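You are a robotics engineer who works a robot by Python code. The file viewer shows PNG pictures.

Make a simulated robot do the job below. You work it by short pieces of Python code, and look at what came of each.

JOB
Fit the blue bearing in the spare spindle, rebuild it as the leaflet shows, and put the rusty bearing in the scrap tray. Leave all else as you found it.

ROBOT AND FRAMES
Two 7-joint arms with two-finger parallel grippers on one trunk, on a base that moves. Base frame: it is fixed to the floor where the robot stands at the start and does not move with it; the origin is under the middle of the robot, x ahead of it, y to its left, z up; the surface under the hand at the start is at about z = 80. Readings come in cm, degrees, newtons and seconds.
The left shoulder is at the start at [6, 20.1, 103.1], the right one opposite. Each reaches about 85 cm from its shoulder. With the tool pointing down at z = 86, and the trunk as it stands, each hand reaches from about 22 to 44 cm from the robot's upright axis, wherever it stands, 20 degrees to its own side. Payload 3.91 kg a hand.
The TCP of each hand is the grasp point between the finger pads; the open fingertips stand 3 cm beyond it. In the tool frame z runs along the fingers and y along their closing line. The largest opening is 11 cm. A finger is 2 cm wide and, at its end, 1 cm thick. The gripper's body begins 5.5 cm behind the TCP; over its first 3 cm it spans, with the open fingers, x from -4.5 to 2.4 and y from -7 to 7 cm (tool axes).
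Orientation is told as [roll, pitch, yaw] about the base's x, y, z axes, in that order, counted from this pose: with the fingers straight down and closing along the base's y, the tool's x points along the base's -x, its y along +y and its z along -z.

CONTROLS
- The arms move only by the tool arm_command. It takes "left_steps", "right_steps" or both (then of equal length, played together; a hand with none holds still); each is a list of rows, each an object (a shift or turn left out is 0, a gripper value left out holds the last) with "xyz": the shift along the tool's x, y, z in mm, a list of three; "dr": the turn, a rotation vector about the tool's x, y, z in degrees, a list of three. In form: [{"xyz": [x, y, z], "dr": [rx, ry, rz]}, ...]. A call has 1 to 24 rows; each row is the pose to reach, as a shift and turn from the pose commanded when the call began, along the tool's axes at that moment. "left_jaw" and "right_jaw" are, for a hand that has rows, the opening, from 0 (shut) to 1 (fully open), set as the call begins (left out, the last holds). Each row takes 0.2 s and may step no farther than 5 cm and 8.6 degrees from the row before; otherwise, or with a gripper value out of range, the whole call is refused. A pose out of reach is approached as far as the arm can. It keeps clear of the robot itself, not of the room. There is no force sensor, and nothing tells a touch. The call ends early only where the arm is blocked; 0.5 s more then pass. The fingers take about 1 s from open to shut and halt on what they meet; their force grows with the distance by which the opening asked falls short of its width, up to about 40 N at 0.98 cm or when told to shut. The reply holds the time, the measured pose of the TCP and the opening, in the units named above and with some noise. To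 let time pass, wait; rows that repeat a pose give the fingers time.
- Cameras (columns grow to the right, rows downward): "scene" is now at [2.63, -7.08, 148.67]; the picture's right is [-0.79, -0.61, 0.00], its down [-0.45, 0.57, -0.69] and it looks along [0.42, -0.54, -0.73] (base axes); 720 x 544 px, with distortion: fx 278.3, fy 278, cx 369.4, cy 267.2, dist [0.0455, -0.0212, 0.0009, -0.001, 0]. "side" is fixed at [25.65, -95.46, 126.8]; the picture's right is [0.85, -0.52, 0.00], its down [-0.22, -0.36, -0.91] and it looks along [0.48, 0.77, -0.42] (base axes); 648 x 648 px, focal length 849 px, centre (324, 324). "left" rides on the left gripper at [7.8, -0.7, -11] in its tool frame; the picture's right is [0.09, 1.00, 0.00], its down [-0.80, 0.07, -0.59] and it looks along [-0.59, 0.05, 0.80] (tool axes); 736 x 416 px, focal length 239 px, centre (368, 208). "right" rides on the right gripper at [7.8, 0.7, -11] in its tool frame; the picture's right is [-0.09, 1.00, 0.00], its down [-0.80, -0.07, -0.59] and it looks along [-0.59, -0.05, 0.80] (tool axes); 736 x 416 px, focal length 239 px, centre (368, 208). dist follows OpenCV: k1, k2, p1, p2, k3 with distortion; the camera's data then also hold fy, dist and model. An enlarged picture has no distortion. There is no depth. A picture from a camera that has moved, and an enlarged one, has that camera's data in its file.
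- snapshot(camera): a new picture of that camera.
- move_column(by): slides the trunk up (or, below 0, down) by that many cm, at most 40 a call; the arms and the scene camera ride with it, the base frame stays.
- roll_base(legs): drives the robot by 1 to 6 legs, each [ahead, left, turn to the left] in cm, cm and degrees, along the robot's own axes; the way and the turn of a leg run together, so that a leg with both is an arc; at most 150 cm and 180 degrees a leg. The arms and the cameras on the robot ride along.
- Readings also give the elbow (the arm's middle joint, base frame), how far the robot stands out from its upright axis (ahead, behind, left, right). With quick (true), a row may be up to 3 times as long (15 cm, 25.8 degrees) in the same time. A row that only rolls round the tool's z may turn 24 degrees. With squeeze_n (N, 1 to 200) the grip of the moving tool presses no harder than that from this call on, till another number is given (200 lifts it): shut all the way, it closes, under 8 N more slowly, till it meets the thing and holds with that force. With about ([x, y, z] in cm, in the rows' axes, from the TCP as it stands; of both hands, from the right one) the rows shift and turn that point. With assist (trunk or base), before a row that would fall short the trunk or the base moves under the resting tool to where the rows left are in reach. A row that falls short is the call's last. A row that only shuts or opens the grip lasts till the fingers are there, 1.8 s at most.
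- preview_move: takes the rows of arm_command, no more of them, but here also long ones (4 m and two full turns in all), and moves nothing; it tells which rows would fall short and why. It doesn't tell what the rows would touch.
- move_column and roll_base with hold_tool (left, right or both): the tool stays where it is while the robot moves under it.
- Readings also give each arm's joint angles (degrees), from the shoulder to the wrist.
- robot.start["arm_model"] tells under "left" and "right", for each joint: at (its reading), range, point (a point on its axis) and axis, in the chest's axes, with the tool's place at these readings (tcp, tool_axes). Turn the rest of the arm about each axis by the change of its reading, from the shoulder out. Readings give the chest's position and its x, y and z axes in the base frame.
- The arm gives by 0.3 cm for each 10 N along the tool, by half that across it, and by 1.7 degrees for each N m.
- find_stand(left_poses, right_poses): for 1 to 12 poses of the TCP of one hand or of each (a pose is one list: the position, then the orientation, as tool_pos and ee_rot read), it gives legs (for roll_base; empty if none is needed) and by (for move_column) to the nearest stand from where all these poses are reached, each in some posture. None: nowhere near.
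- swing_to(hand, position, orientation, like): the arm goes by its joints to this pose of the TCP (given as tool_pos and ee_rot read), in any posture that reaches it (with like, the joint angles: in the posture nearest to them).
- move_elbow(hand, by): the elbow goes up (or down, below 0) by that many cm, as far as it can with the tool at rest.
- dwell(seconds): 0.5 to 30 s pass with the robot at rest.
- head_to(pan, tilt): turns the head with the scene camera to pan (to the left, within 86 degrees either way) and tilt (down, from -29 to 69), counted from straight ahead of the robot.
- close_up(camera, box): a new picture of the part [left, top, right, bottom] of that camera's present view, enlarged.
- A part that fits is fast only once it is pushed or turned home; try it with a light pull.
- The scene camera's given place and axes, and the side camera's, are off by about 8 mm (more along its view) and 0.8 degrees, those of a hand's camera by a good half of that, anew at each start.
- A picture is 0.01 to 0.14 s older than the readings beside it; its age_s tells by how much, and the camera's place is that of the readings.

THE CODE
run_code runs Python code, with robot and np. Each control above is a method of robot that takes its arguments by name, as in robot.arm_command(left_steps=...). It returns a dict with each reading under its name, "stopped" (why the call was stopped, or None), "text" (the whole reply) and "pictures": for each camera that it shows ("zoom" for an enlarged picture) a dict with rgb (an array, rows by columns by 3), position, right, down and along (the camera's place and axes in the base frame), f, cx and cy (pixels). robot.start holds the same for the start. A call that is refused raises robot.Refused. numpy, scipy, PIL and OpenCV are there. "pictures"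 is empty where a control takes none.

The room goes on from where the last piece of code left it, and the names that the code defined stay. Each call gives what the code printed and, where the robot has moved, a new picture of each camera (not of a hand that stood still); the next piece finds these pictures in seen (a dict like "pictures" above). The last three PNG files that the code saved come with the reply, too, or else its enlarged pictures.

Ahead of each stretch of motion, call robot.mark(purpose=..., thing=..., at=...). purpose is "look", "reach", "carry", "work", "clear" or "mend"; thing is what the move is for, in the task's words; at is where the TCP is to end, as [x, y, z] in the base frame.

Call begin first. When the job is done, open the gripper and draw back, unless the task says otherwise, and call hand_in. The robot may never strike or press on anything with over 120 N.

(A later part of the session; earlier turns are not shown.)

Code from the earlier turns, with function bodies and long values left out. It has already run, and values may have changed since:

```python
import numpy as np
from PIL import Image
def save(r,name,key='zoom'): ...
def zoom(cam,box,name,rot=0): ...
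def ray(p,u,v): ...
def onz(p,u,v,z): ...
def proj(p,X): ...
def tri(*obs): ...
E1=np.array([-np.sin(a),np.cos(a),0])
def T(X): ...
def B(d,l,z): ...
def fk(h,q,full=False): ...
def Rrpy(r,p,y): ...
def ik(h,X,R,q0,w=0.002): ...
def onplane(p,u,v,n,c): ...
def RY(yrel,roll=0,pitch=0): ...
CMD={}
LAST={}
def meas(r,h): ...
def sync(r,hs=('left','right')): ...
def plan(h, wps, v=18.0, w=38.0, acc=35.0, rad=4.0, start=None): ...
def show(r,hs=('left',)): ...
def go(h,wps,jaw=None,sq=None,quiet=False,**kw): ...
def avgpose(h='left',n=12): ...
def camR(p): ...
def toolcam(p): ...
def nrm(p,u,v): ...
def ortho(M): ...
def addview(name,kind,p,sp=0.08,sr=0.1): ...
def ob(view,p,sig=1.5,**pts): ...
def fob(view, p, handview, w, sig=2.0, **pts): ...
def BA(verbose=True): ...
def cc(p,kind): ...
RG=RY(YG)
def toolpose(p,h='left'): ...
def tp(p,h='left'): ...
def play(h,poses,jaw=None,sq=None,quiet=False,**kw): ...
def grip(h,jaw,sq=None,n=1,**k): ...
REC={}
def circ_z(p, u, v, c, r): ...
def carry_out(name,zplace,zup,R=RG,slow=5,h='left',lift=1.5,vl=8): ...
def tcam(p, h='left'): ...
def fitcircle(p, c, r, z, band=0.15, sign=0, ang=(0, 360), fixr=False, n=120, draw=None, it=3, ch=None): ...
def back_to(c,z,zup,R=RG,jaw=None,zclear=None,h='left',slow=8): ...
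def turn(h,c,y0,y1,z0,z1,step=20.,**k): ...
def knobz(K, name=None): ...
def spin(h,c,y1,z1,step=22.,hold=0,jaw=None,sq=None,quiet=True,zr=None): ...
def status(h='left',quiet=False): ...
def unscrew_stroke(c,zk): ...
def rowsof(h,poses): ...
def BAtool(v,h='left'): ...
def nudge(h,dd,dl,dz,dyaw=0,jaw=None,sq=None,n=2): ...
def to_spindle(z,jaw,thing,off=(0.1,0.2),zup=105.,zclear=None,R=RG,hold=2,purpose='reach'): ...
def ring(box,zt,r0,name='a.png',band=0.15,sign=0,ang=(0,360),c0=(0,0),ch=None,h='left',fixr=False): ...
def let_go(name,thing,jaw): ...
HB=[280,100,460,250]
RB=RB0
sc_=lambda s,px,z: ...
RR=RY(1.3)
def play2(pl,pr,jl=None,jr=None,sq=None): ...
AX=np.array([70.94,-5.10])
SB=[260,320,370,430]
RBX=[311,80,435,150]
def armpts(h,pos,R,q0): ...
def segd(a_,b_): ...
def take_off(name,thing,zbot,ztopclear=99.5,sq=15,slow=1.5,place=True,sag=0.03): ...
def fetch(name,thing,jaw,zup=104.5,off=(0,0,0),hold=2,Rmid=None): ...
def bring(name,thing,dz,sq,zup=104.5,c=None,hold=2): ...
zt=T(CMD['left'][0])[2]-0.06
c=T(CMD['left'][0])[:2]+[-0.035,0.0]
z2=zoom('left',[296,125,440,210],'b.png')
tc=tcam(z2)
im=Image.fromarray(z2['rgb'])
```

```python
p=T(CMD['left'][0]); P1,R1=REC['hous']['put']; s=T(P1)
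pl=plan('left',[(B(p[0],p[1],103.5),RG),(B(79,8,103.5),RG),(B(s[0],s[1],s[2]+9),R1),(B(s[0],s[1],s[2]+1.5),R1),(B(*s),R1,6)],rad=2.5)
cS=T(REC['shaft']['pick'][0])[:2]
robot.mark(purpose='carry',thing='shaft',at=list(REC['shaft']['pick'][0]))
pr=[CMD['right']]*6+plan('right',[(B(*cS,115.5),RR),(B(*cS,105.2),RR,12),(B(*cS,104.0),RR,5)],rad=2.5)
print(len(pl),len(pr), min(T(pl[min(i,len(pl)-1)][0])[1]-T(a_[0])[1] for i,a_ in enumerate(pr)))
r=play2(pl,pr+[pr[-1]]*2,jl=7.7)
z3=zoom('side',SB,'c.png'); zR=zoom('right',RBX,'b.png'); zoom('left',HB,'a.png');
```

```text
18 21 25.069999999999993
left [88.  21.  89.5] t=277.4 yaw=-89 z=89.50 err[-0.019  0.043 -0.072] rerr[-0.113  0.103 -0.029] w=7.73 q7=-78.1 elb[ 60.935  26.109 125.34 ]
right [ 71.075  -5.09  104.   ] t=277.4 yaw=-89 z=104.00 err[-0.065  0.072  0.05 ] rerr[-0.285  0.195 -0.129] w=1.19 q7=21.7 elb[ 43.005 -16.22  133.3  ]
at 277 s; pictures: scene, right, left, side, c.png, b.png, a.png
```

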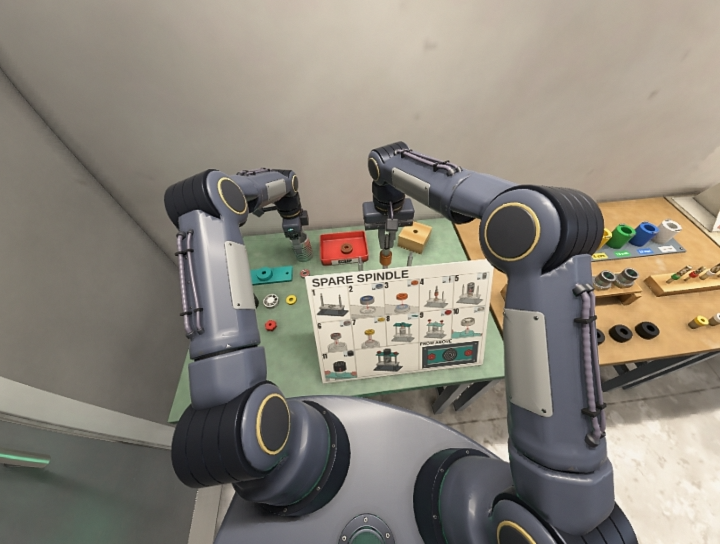

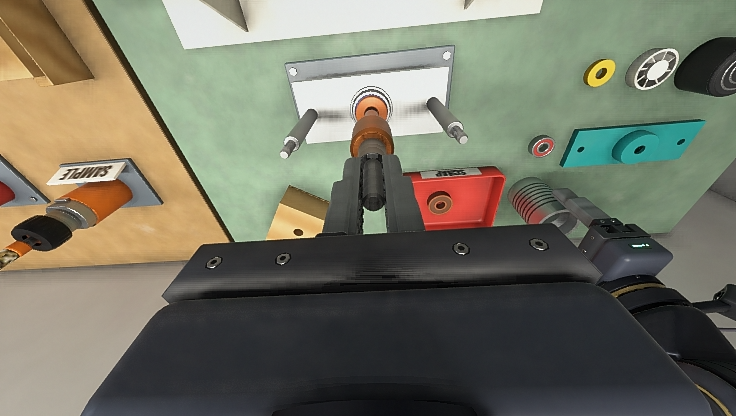

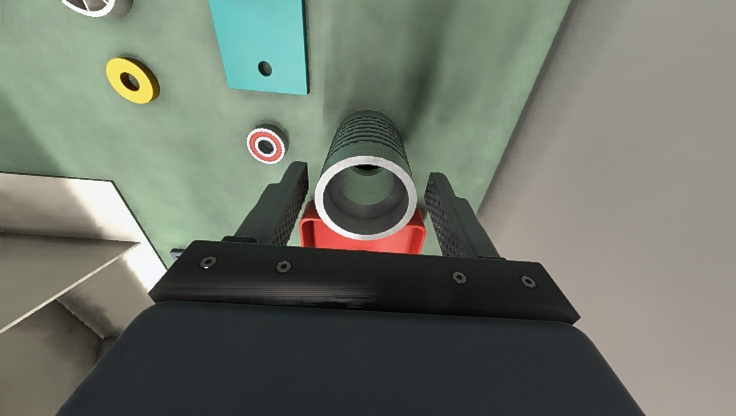

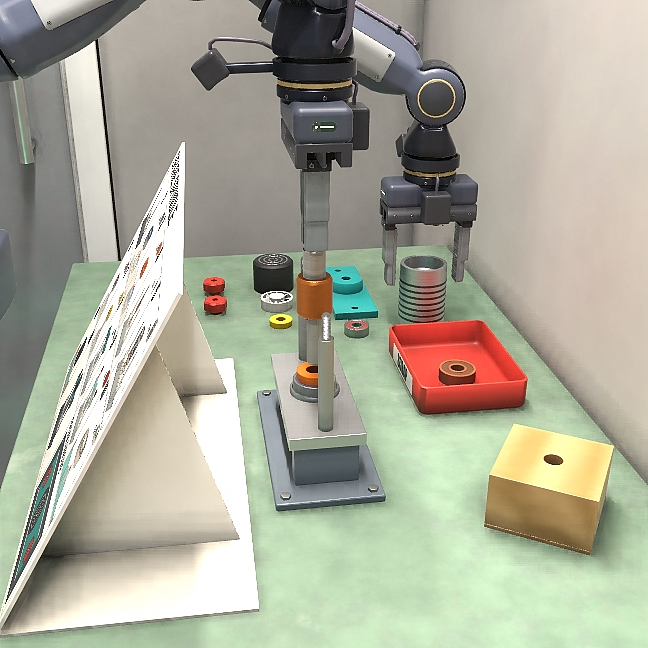

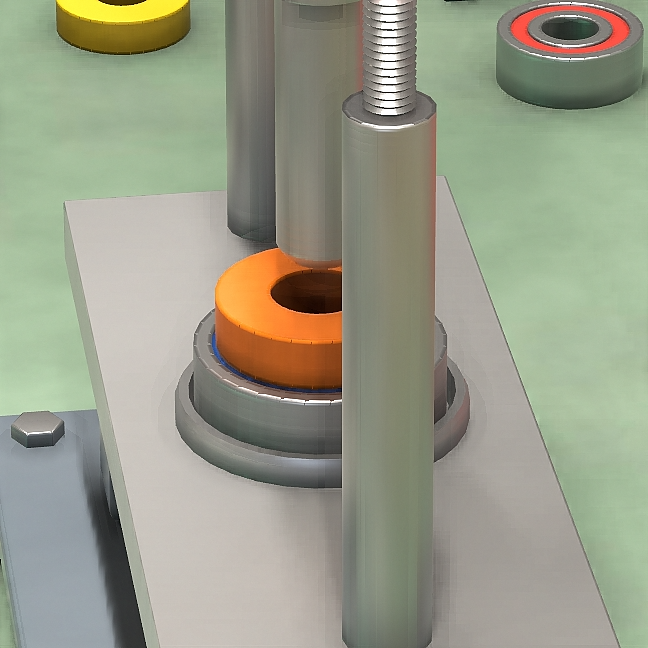

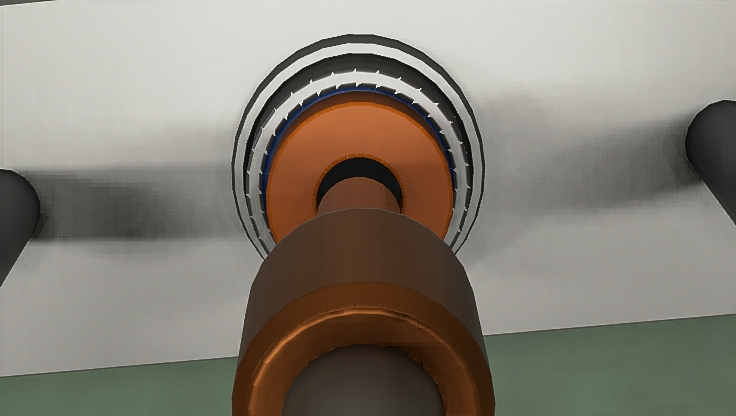

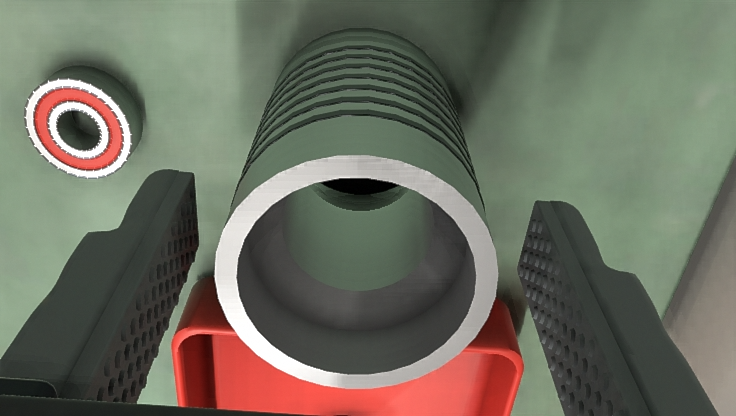

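```python
cS2=cS+[-0.02,0]
r=go('right',[(B(*cS2,101.5),RR)],v=2)
z3=zoom('side',SB,'a.png')
e=T(LAST['right'][0])[2]-101.5; print(e)
if e<0.35:
    r=go('right',[(B(*cS2,98.3),RR)],v=3)
z3=zoom('side',SB,'c.png'); zR=zoom('right',RBX,'b.png')
```

```text
right t=279.1 cmd[ 71.055  -5.09  101.5  ] cam[ 70.903  -4.984 101.318] err[-0.152  0.106 -0.182] rerr[-0.285  0.185 -0.021] w=1.19 elb[ 43.533 -16.662 132.11 ] q=[-32.1, 62.1, 3.9, 59.8, -21.3, 71.2, 22.2] cz=112.09
-0.18248499862568224
right t=280.7 cmd[71.055 -5.09  98.3  ] cam[70.955 -4.966 98.468] err[-0.1    0.124  0.168] rerr[-0.22   0.174  0.095] w=1.19 elb[ 43.98  -16.679 131.46 ] q=[-31.3, 64.4, 3.4, 61.4, -21.7, 67.2, 22.5] cz=112.1
at 281 s; pictures: scene, right, side, a.png, c.png, b.png
```

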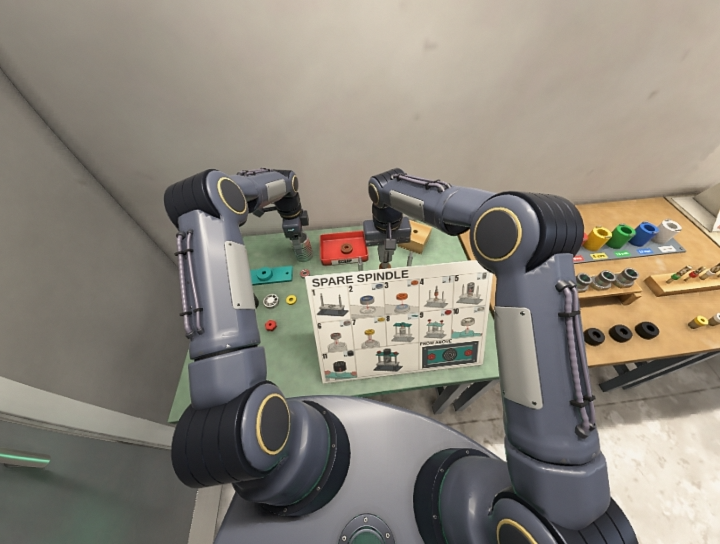

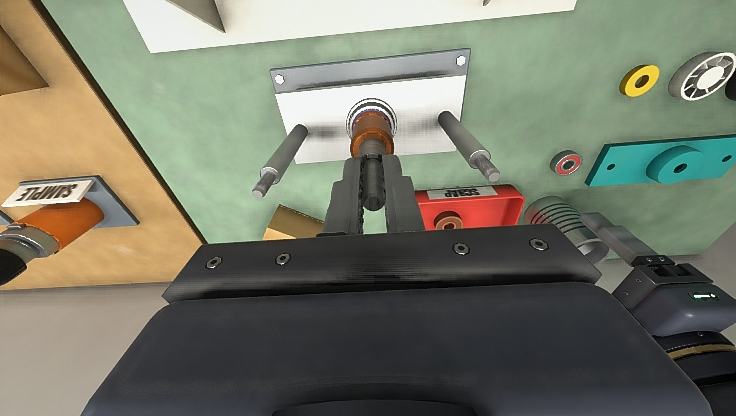

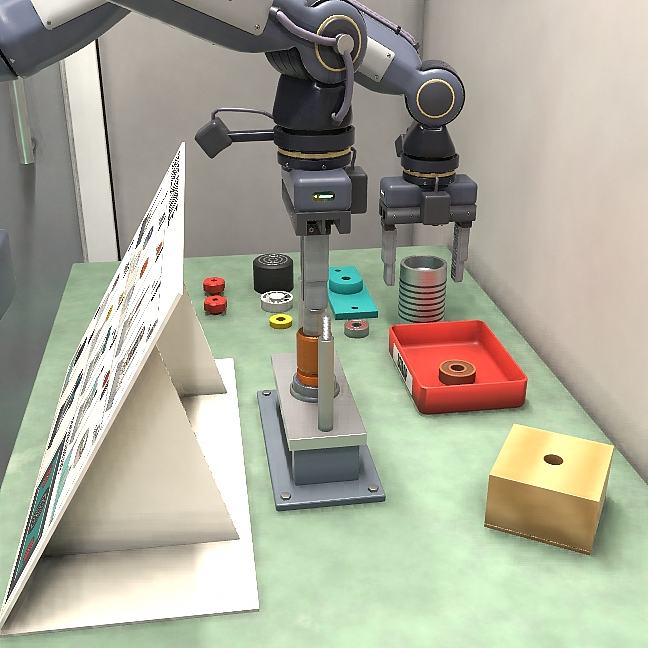

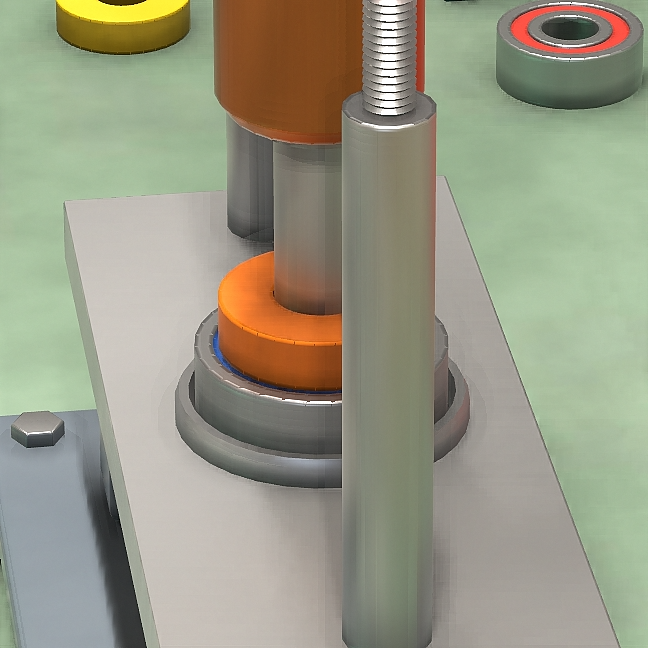

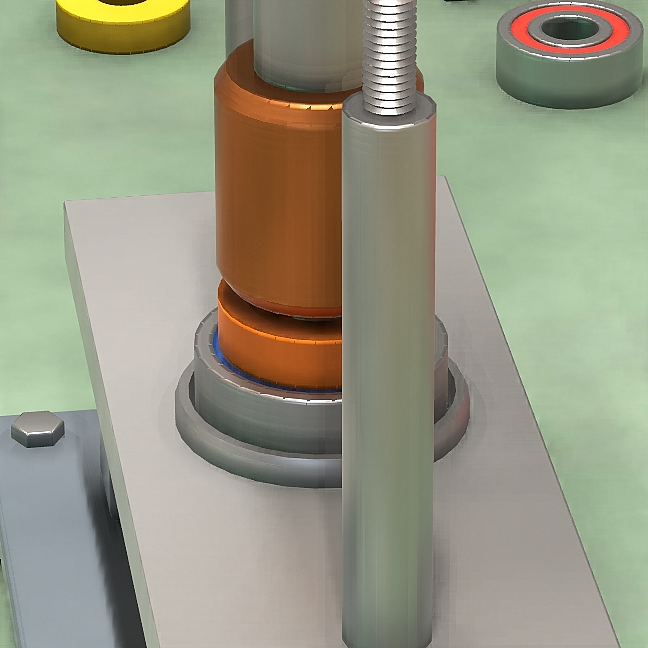

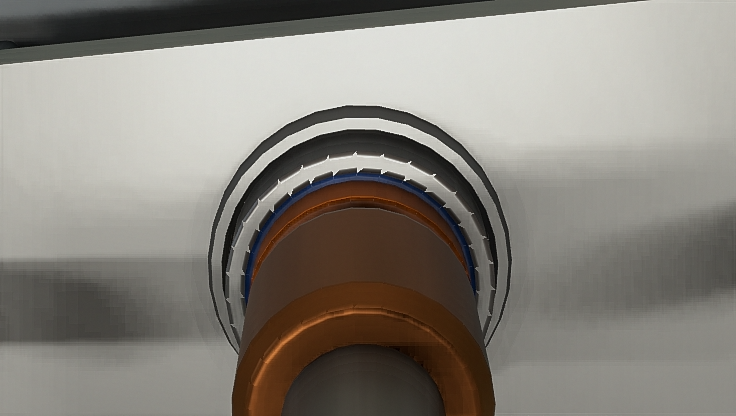

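```python
robot.mark(purpose='clear',thing='shaft',at=list(B(55,-36,121)))
pL,RL=CMD['left']; pl=[(pL+B(-0.08,-0.06,0),RL)]
r=play2(pl*3,[CMD['right']]*3,jr=3.8)
print(r['right_grip_width'])
if r['right_grip_width']<3.4: r=grip('right',3.8)
zoom('side',[260,245,380,365],'a.png')
p=T(CMD['right'][0])
pr=plan('right',[(B(p[0],p[1],103),RR,10),(B(p[0],p[1],114),RR),(B(66,-22,120),RY(-5)),(B(54,-37,121),RY(-15))],rad=4)
r=play2([CMD['left']],pr,jl=0,sq=28)
z2=zoom('left',HB,'b.png'); REC['hous']['hold2']=z2; z4=zoom('side',[260,245,380,365],'c.png')
for k in ('hold','hold2'): print(k,fitcircle(tcam(REC['hous'][k]),(0,0),2.5,0.48,band=.15,ang=(-150,150)))
```

```text
left [87.92 20.94 89.5 ] t=281.4 yaw=-89 z=89.50 err[-0.018 -0.053 -0.096] rerr[-0.074  0.14  -0.022] w=7.73 q7=-78.0 elb[ 60.756  26.236 125.69 ]
right [71.055 -5.09  98.3  ] t=281.4 yaw=-89 z=98.30 err[-0.211  0.086  0.039] rerr[-0.103  0.1   -0.027] w=3.76 q7=22.4 elb[ 44.324 -16.371 131.15 ]
3.76
left [87.92 20.94 89.5 ] t=286.2 yaw=-89 z=89.50 err[-0.029 -0.047 -0.012] rerr[-0.104 -0.026 -0.097] w=5.87 q7=-78.0 elb[ 60.756  26.236 125.69 ]
right [ 54. -37. 121.] t=286.2 yaw=-89 z=121.00 err[-0.066  0.199 -0.008] rerr[0.261 0.211 0.067] w=3.76 q7=0.9 elb[ 23.363 -29.192 142.67 ]
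hold (array([0.013, 0.002]), np.float64(2.5023677424883175), 0.004430342204256421)
hold2 (array([ 0.105, -0.006]), np.float64(2.4672870087328764), 0.0031807285574640964)
at 286 s; pictures: scene, right, left, side, a.png, b.png, c.png
```

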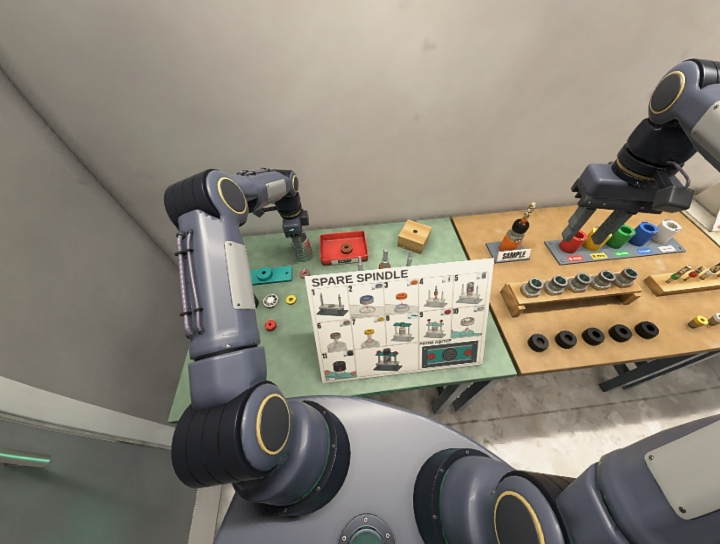

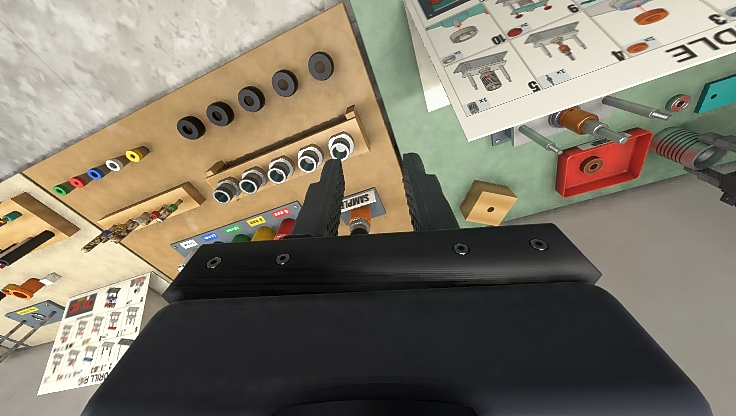

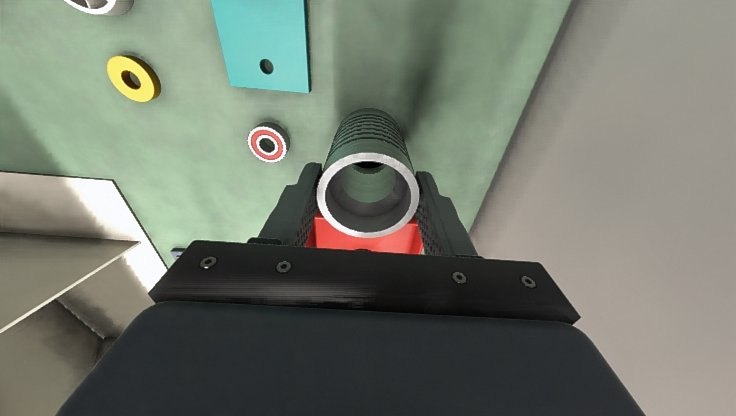

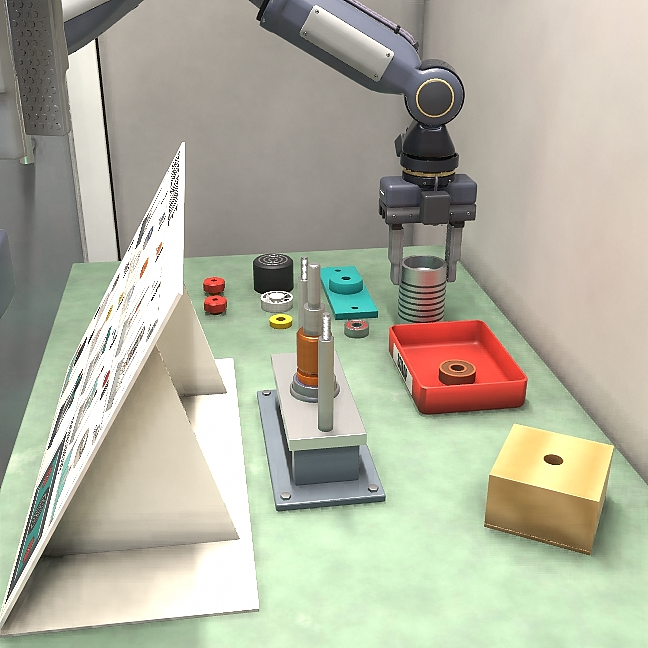

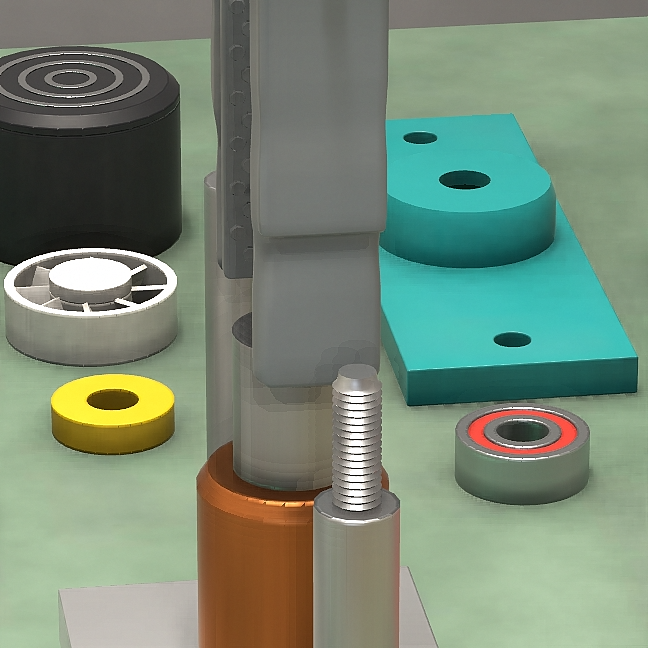

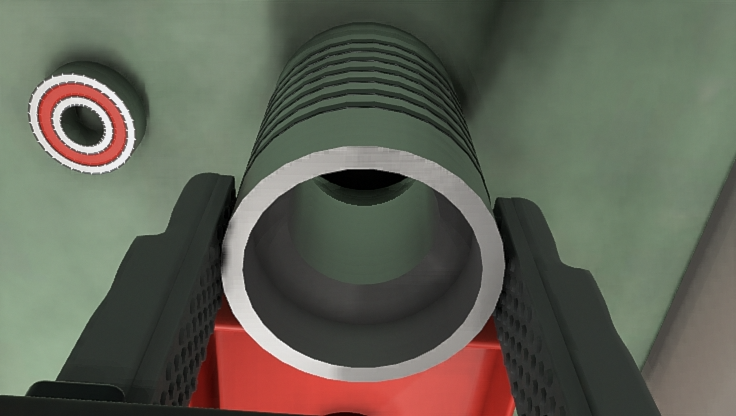

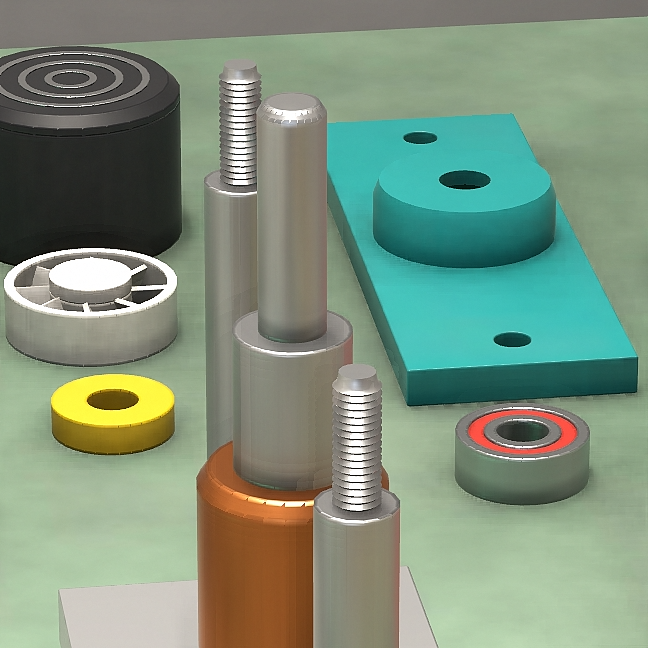

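```python
p=T(CMD['left'][0]); c=np.array([71.03,-4.96])
robot.mark(purpose='carry',thing='finned housing',at=list(B(*AX,95.7)))
ps=plan('left',[(B(p[0],p[1],p[2]+1.5),RG,8),(B(p[0],p[1],99),RG),(B(79,9,112),RG),(B(*c,112.5),RG),(B(*c,108.5),RG,8)],rad=2.2)
r=play('left',ps+[ps[-1]])
z3=zoom('side',[250,215,380,345],'a.png'); z2=zoom('left',HB,'b.png')
```

```text
left t=290.3 cmd[ 71.03  -4.96 108.5 ] cam[ 71.012  -5.019 108.504] err[-0.018 -0.059  0.004] rerr[-0.028 -0.038 -0.12 ] w=5.87 elb[ 50.74   17.314 138.39 ] q=[-15.6, 39.2, 4.7, 76.8, -23.0, 72.3, -40.6] cz=112.05
at 290 s; pictures: scene, left, side, a.png, b.png
```

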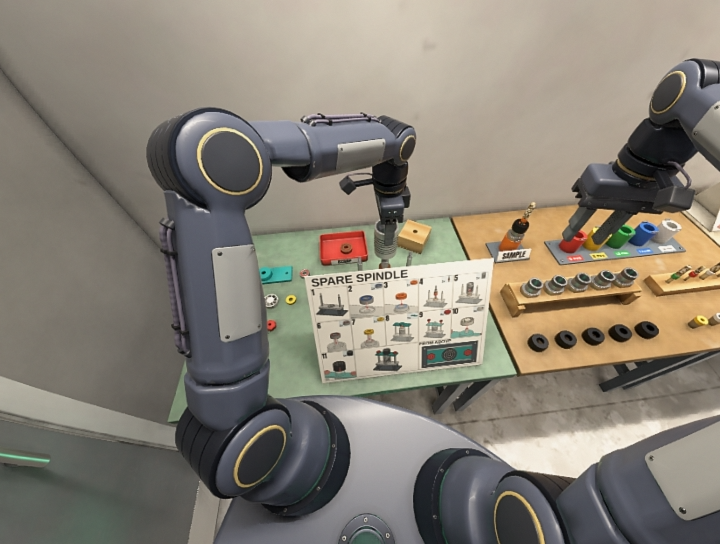

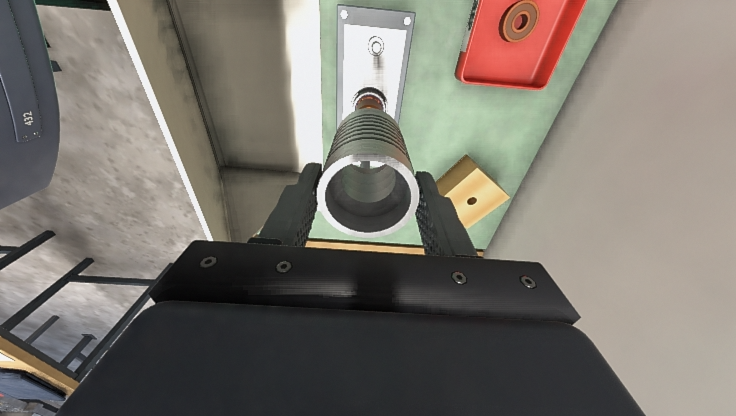

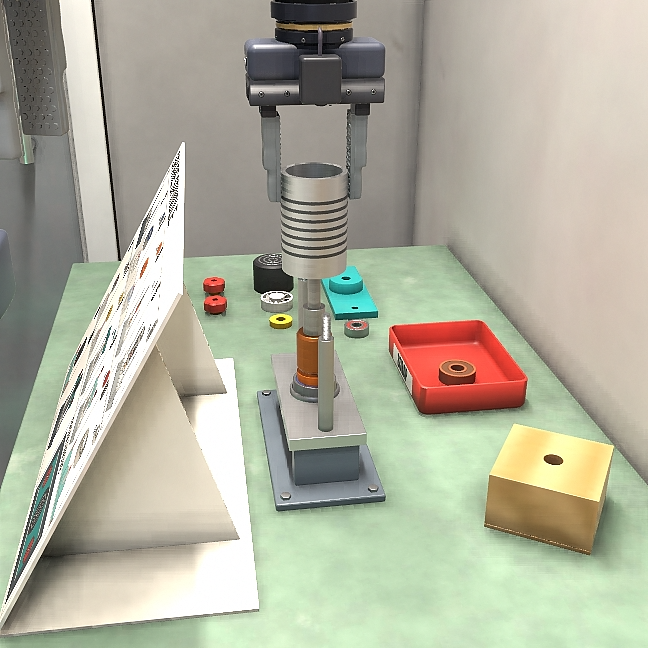

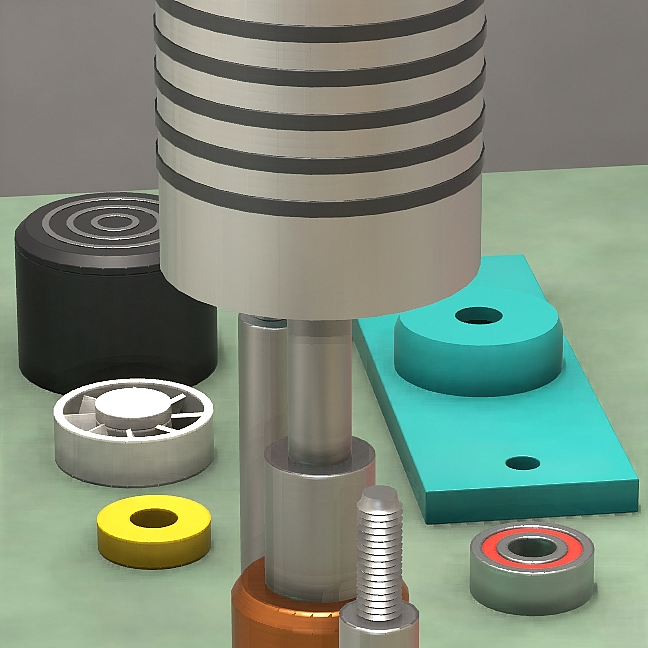

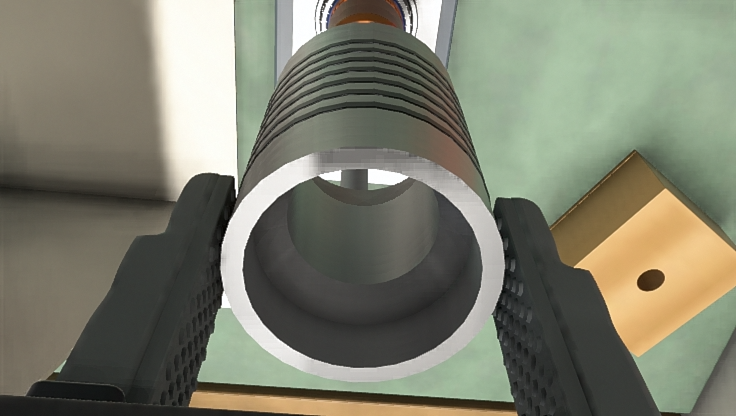

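```python
r=go('left',[(B(*c,97.6),RG)],v=6)
z3=zoom('side',SB,'a.png'); z2=zoom('left',[310,85,434,155],'b.png'); z4=zoom('left',HB,'c.png')
```

```text
left t=292.8 cmd[71.03 -4.96 97.6 ] cam[70.949 -5.125 97.559] err[-0.081 -0.165 -0.041] rerr[ 0.003  0.045 -0.037] w=5.87 elb[ 53.826  15.219 135.43 ] q=[-12.8, 47.5, 2.6, 83.8, -25.7, 56.6, -38.3] cz=112.05
at 293 s; pictures: scene, left, side, a.png, b.png, c.png
```

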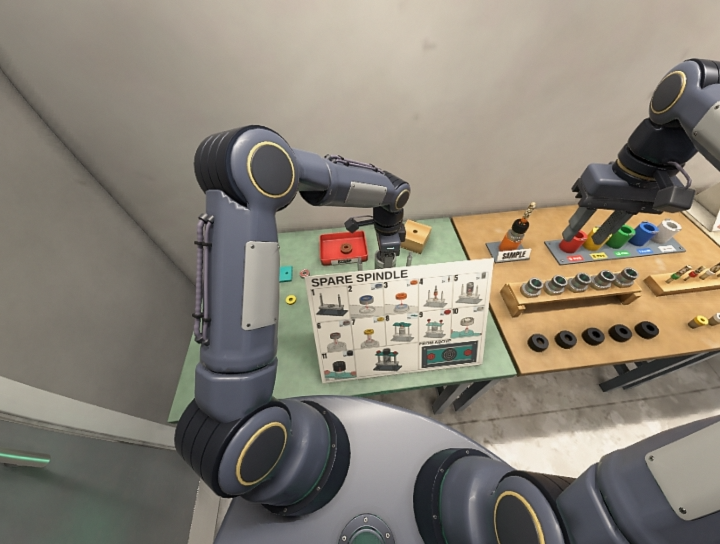

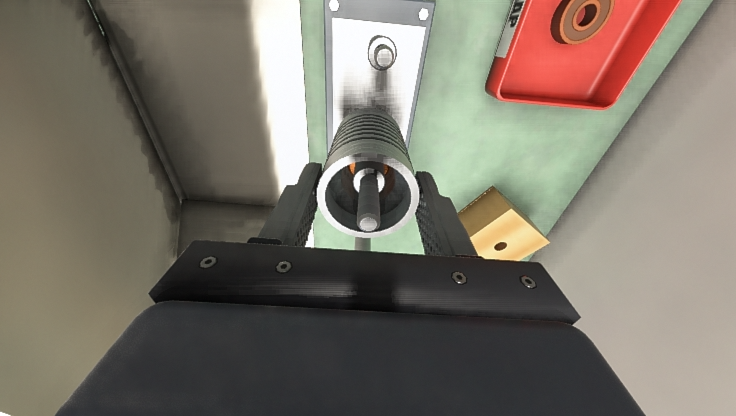

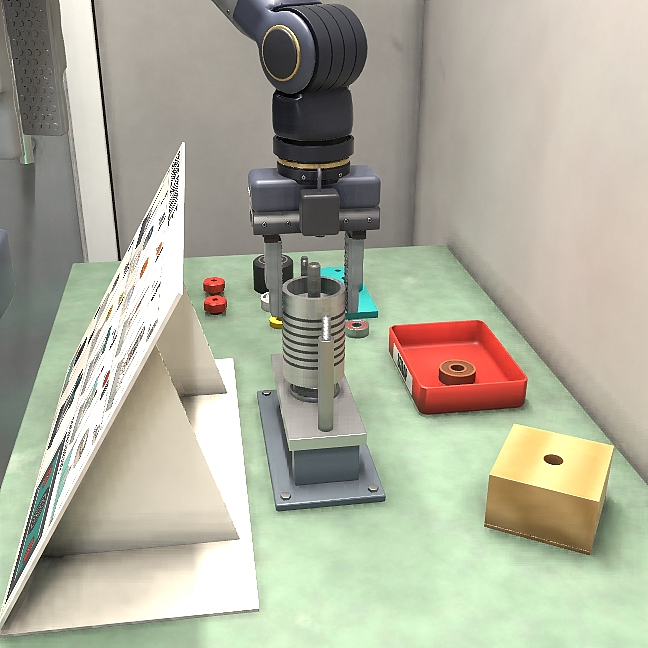

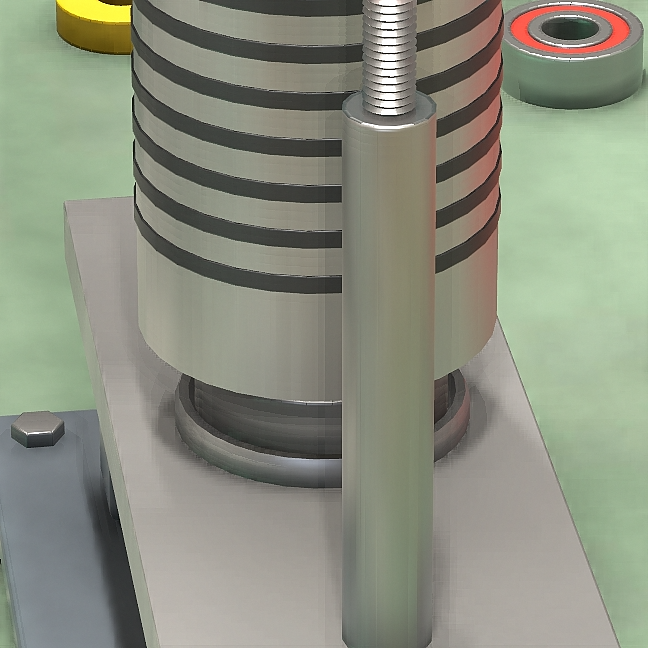

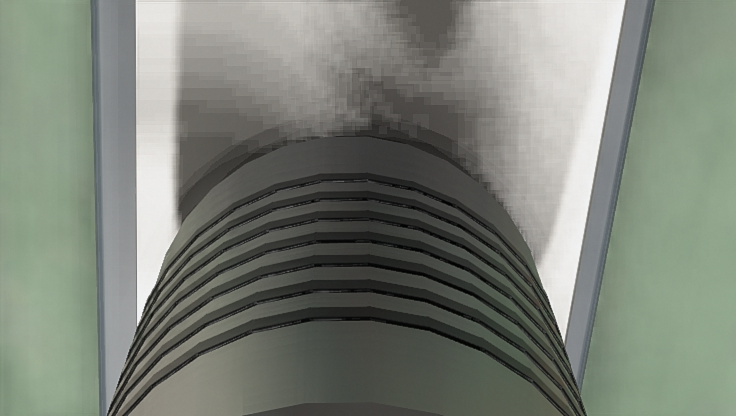

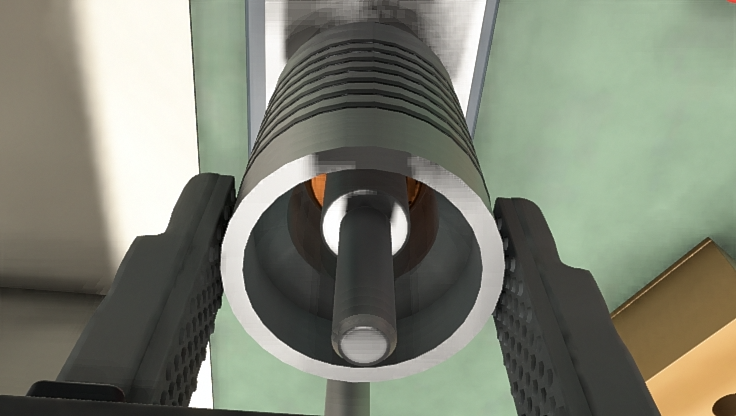

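```python
tc=tcam(z4); tipt=onz(tc,364,345,97.55-99.24); print('tip',tipt)
print('top',fitcircle(tc,(0,0),2.5,0.64,band=.15,ang=(-150,150)),'bottom',fitcircle(tcam(z2),(0,0),2.95,9.63,band=.15,ang=(-55,55),fixr=True))
dl=float(np.clip(tipt[0]-0.0-0.02,-0.1,0.1)); print(dl)
c=c+[0.075,dl]
r=go('left',[(B(*c,96.9),RG,2.5),(B(*c,95.68),RG,1.5)],v=2.5)
z3=zoom('side',SB,'a.png'); z4=zoom('left',HB,'b.png'); z5=zoom('side',[245,245,385,385],'c.png')
```

```text
tip [ 0.149  0.033 -1.69 ]
top (array([-0.006,  0.001]), np.float64(2.501995315103398), 0.004291731849819458) bottom (array([ 0.019, -0.002]), 2.95, 0.005946493551870713)
0.1
left t=294.6 cmd[71.105 -4.86  95.68 ] cam[71.061 -5.023 95.667] err[-0.044 -0.163 -0.013] rerr[-0.209  0.101 -0.033] w=5.87 elb[ 54.57   14.907 134.52 ] q=[-12.0, 49.3, 2.2, 84.4, -26.2, 54.0, -38.2] cz=112.05
at 295 s; pictures: scene, left, side, a.png, b.png, c.png
```

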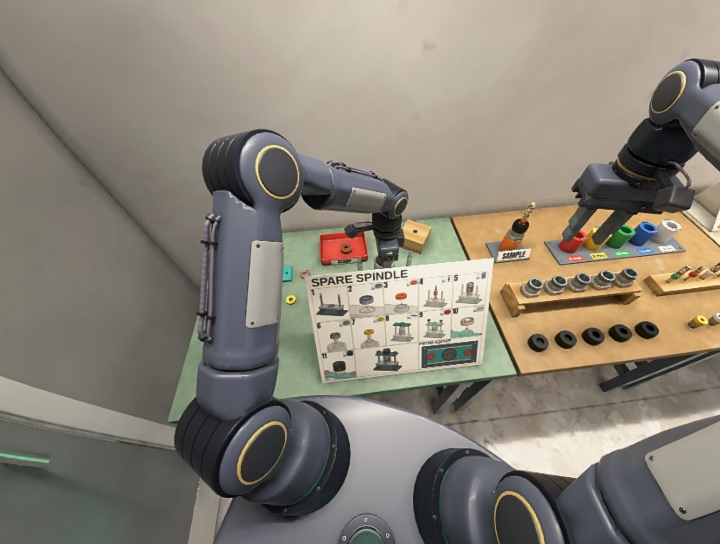

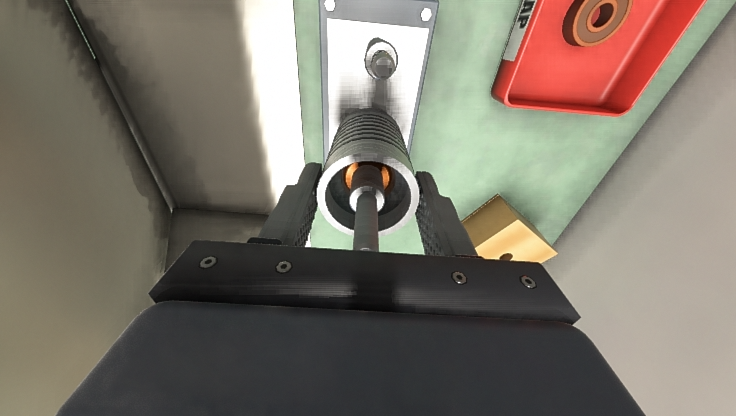

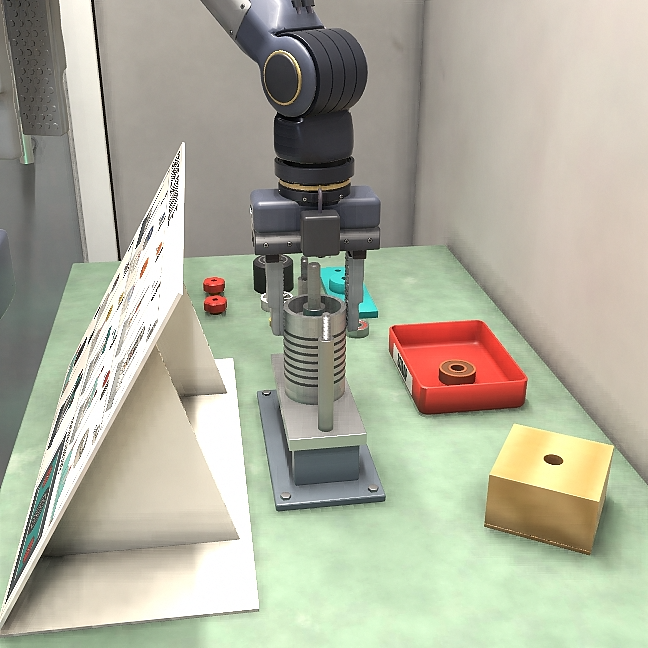

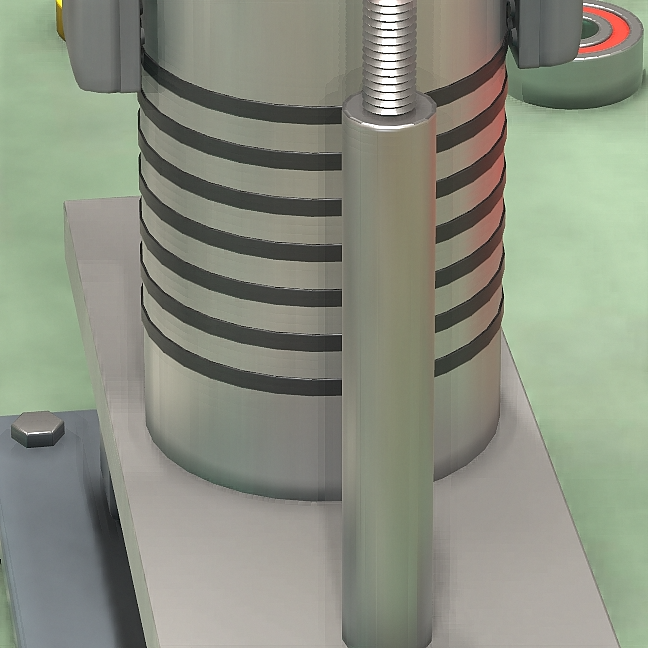

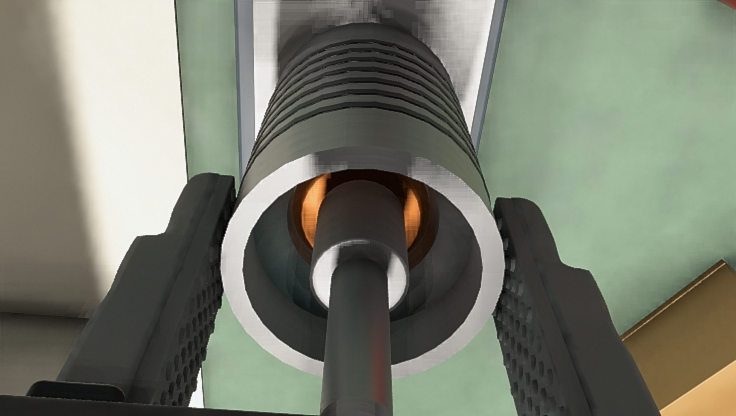

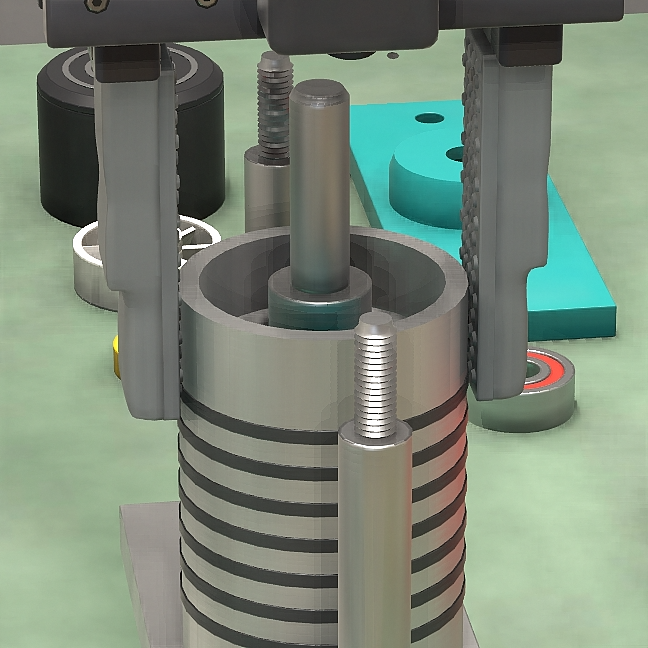

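```python
robot.mark(purpose='clear',thing='finned housing',at=list(B(*AX,104)))
r=grip('left',7.5)
zoom('side',[245,245,385,385],'a.png')
# the shaft's tip as the hand camera sees it, for later
r=fetch('red','red bearing',5.0,zup=104.5)
z2,o=ring(RB,[2.04],[1.25],'b.png',band=.2,sign=1,ch=(-.5,1,.5))
for k in ('hold','pic'): print(k,fitcircle(tcam(REC['red'][k]),(-0.05,0),1.25,2.04,band=.2,sign=1,ch=(-.5,1,.5)))
z3=zoom('side',[260,245,380,365],'c.png')
```

```text
left t=295.4 cmd[71.105 -4.86  95.68 ] cam[71.045 -4.98  95.539] err[-0.06  -0.12  -0.141] rerr[-0.21  -0.016 -0.166] w=7.47 elb[ 54.89   15.074 134.71 ] q=[-11.9, 49.4, 2.1, 84.4, -26.3, 53.9, -38.3] cz=112.05
left t=299.9 cmd[79.5  20.3  83.21] cam[79.396 20.221 83.084] err[-0.104 -0.079 -0.126] rerr[-0.107  0.057 -0.116] w=4.98 elb[ 60.044  26.793 127.18 ] q=[20.2, 54.2, -1.9, 80.6, -26.4, 40.8, -70.4] cz=112.07
ring z=2.04 c=[-0.077 -0.074] r=1.349 res=0.003
hold (array([-0.061, -0.006]), np.float64(1.3491292261607026), 0.008795533214245865)
pic (array([-0.045, -0.012]), np.float64(1.34652544343591), 0.0034778489572118154)
at 300 s; pictures: scene, left, side, a.png, b.png, c.png
```

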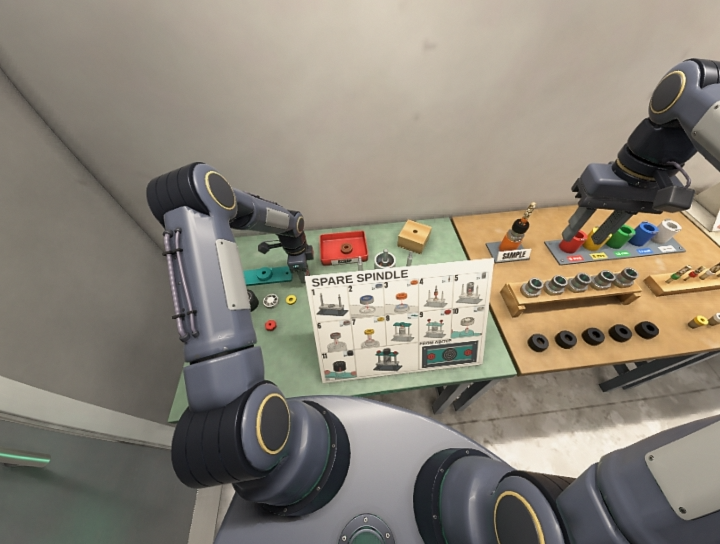

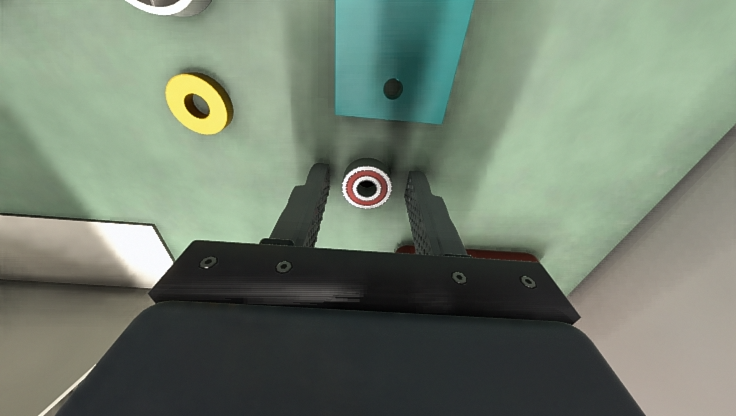

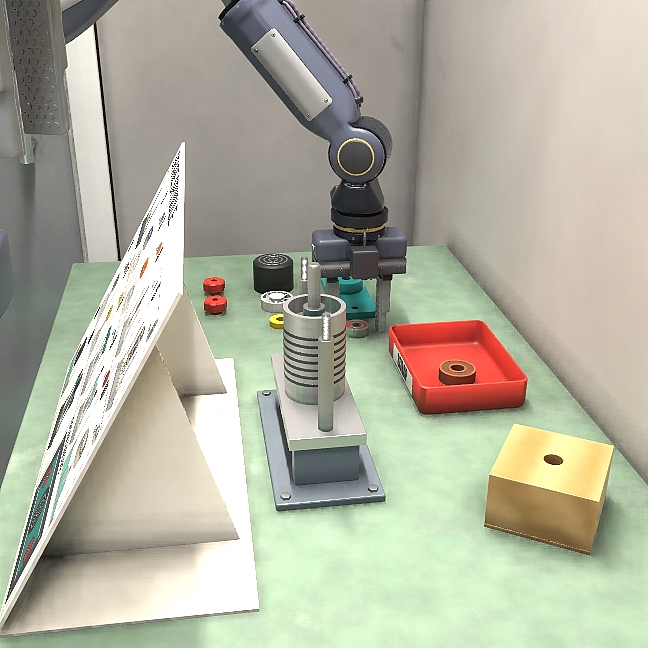

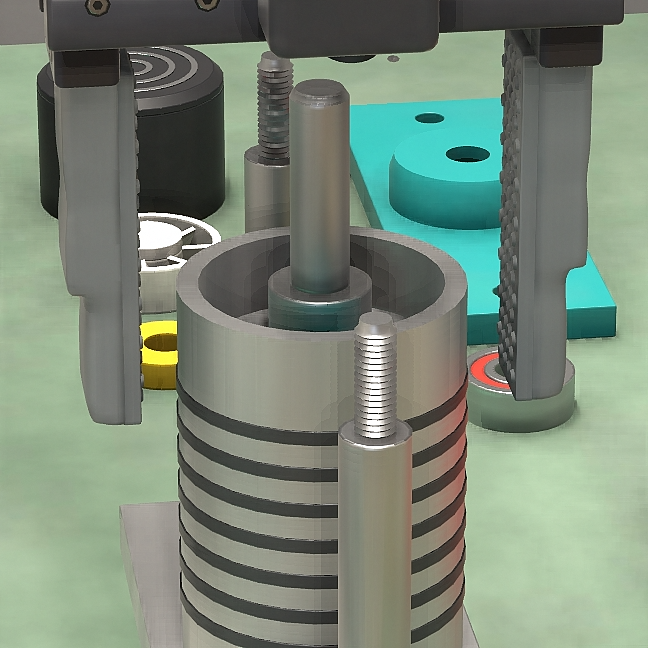

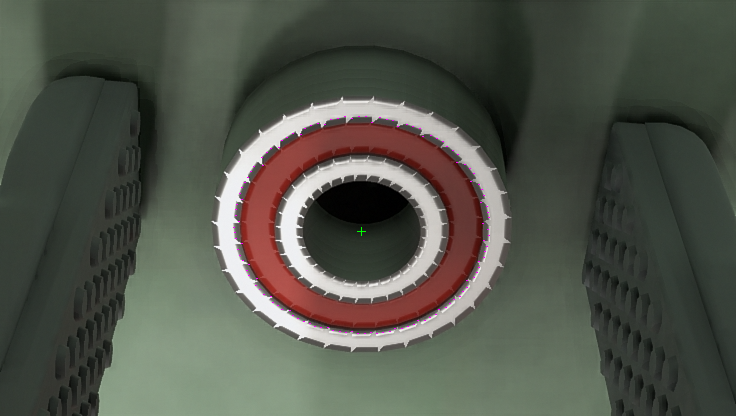

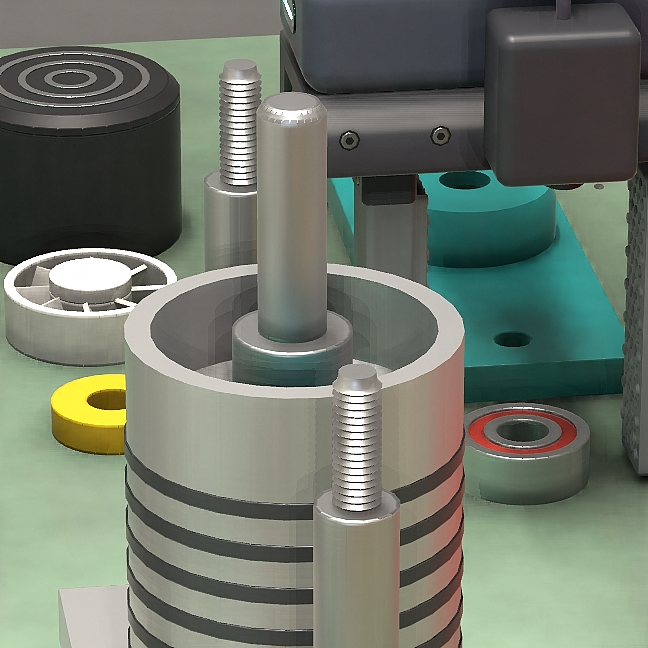

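```python
SB2=[260,225,370,335]; TB=[306,115,430,215]
def shaft_in_tool(z2,ztool,im=None):
    tc=tcam(z2)
    a_=fitcircle(tc,(0,0),2.5,ztool-95.03,band=.15,ang=(-100,100),draw=im)
    b_=fitcircle(tc,a_[0],1.02,ztool-95.0,band=.1,ang=(-100,100),draw=im)
    print('housing',a_,'shoulder',b_); return a_[0],b_[0]
def finger_z(z3,u,v):
    return T(onplane(cc(z3,'side'),u,v,E1,T(CMD['left'][0])[1]-0.13-0.97))
r=bring('red','red bearing',4.7,15,c=(71.02,-4.93),zup=106)
z2=zoom('left',TB,'b.png'); z3=zoom('side',SB2,'c.png'); im=Image.fromarray(z2['rgb'])
shaft_in_tool(z2,T(CMD['left'][0])[2]-0.03,im)
print('bearing',fitcircle(tcam(z2),(-0.05,0),1.35,2.04,band=.12,sign=1,ch=(-.5,1,.5),draw=im)); im.save('a.png')
```

```text
left t=302.0 cmd[79.5  20.3  83.21] cam[79.375 20.198 83.165] err[-0.125 -0.102 -0.045] rerr[-0.132  0.192 -0.138] w=3.15 elb[ 60.044  26.793 127.18 ] q=[20.2, 54.2, -1.8, 80.5, -26.4, 41.0, -70.5] cz=112.07
left t=306.4 cmd[ 71.02  -4.93 103.06] cam[ 70.93   -4.949 102.984] err[-0.09  -0.019 -0.076] rerr[0.169 0.214 0.05 ] w=3.15 elb[ 52.291  16.917 137.02 ] q=[-13.7, 42.8, 4.2, 81.1, -24.5, 64.5, -39.3] cz=112.15
housing (array([-0.106,  0.079]), np.float64(2.4969017543027507), 0.003789845493462174) shoulder (array([-0.134,  0.036]), np.float64(0.9792046582194547), 0.005935805469454936)
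bearing (array([-0.077, -0.006]), np.float64(1.345924030290579), 0.008598162383111951)
at 306 s; pictures: scene, left, side, b.png, c.png, a.png
```

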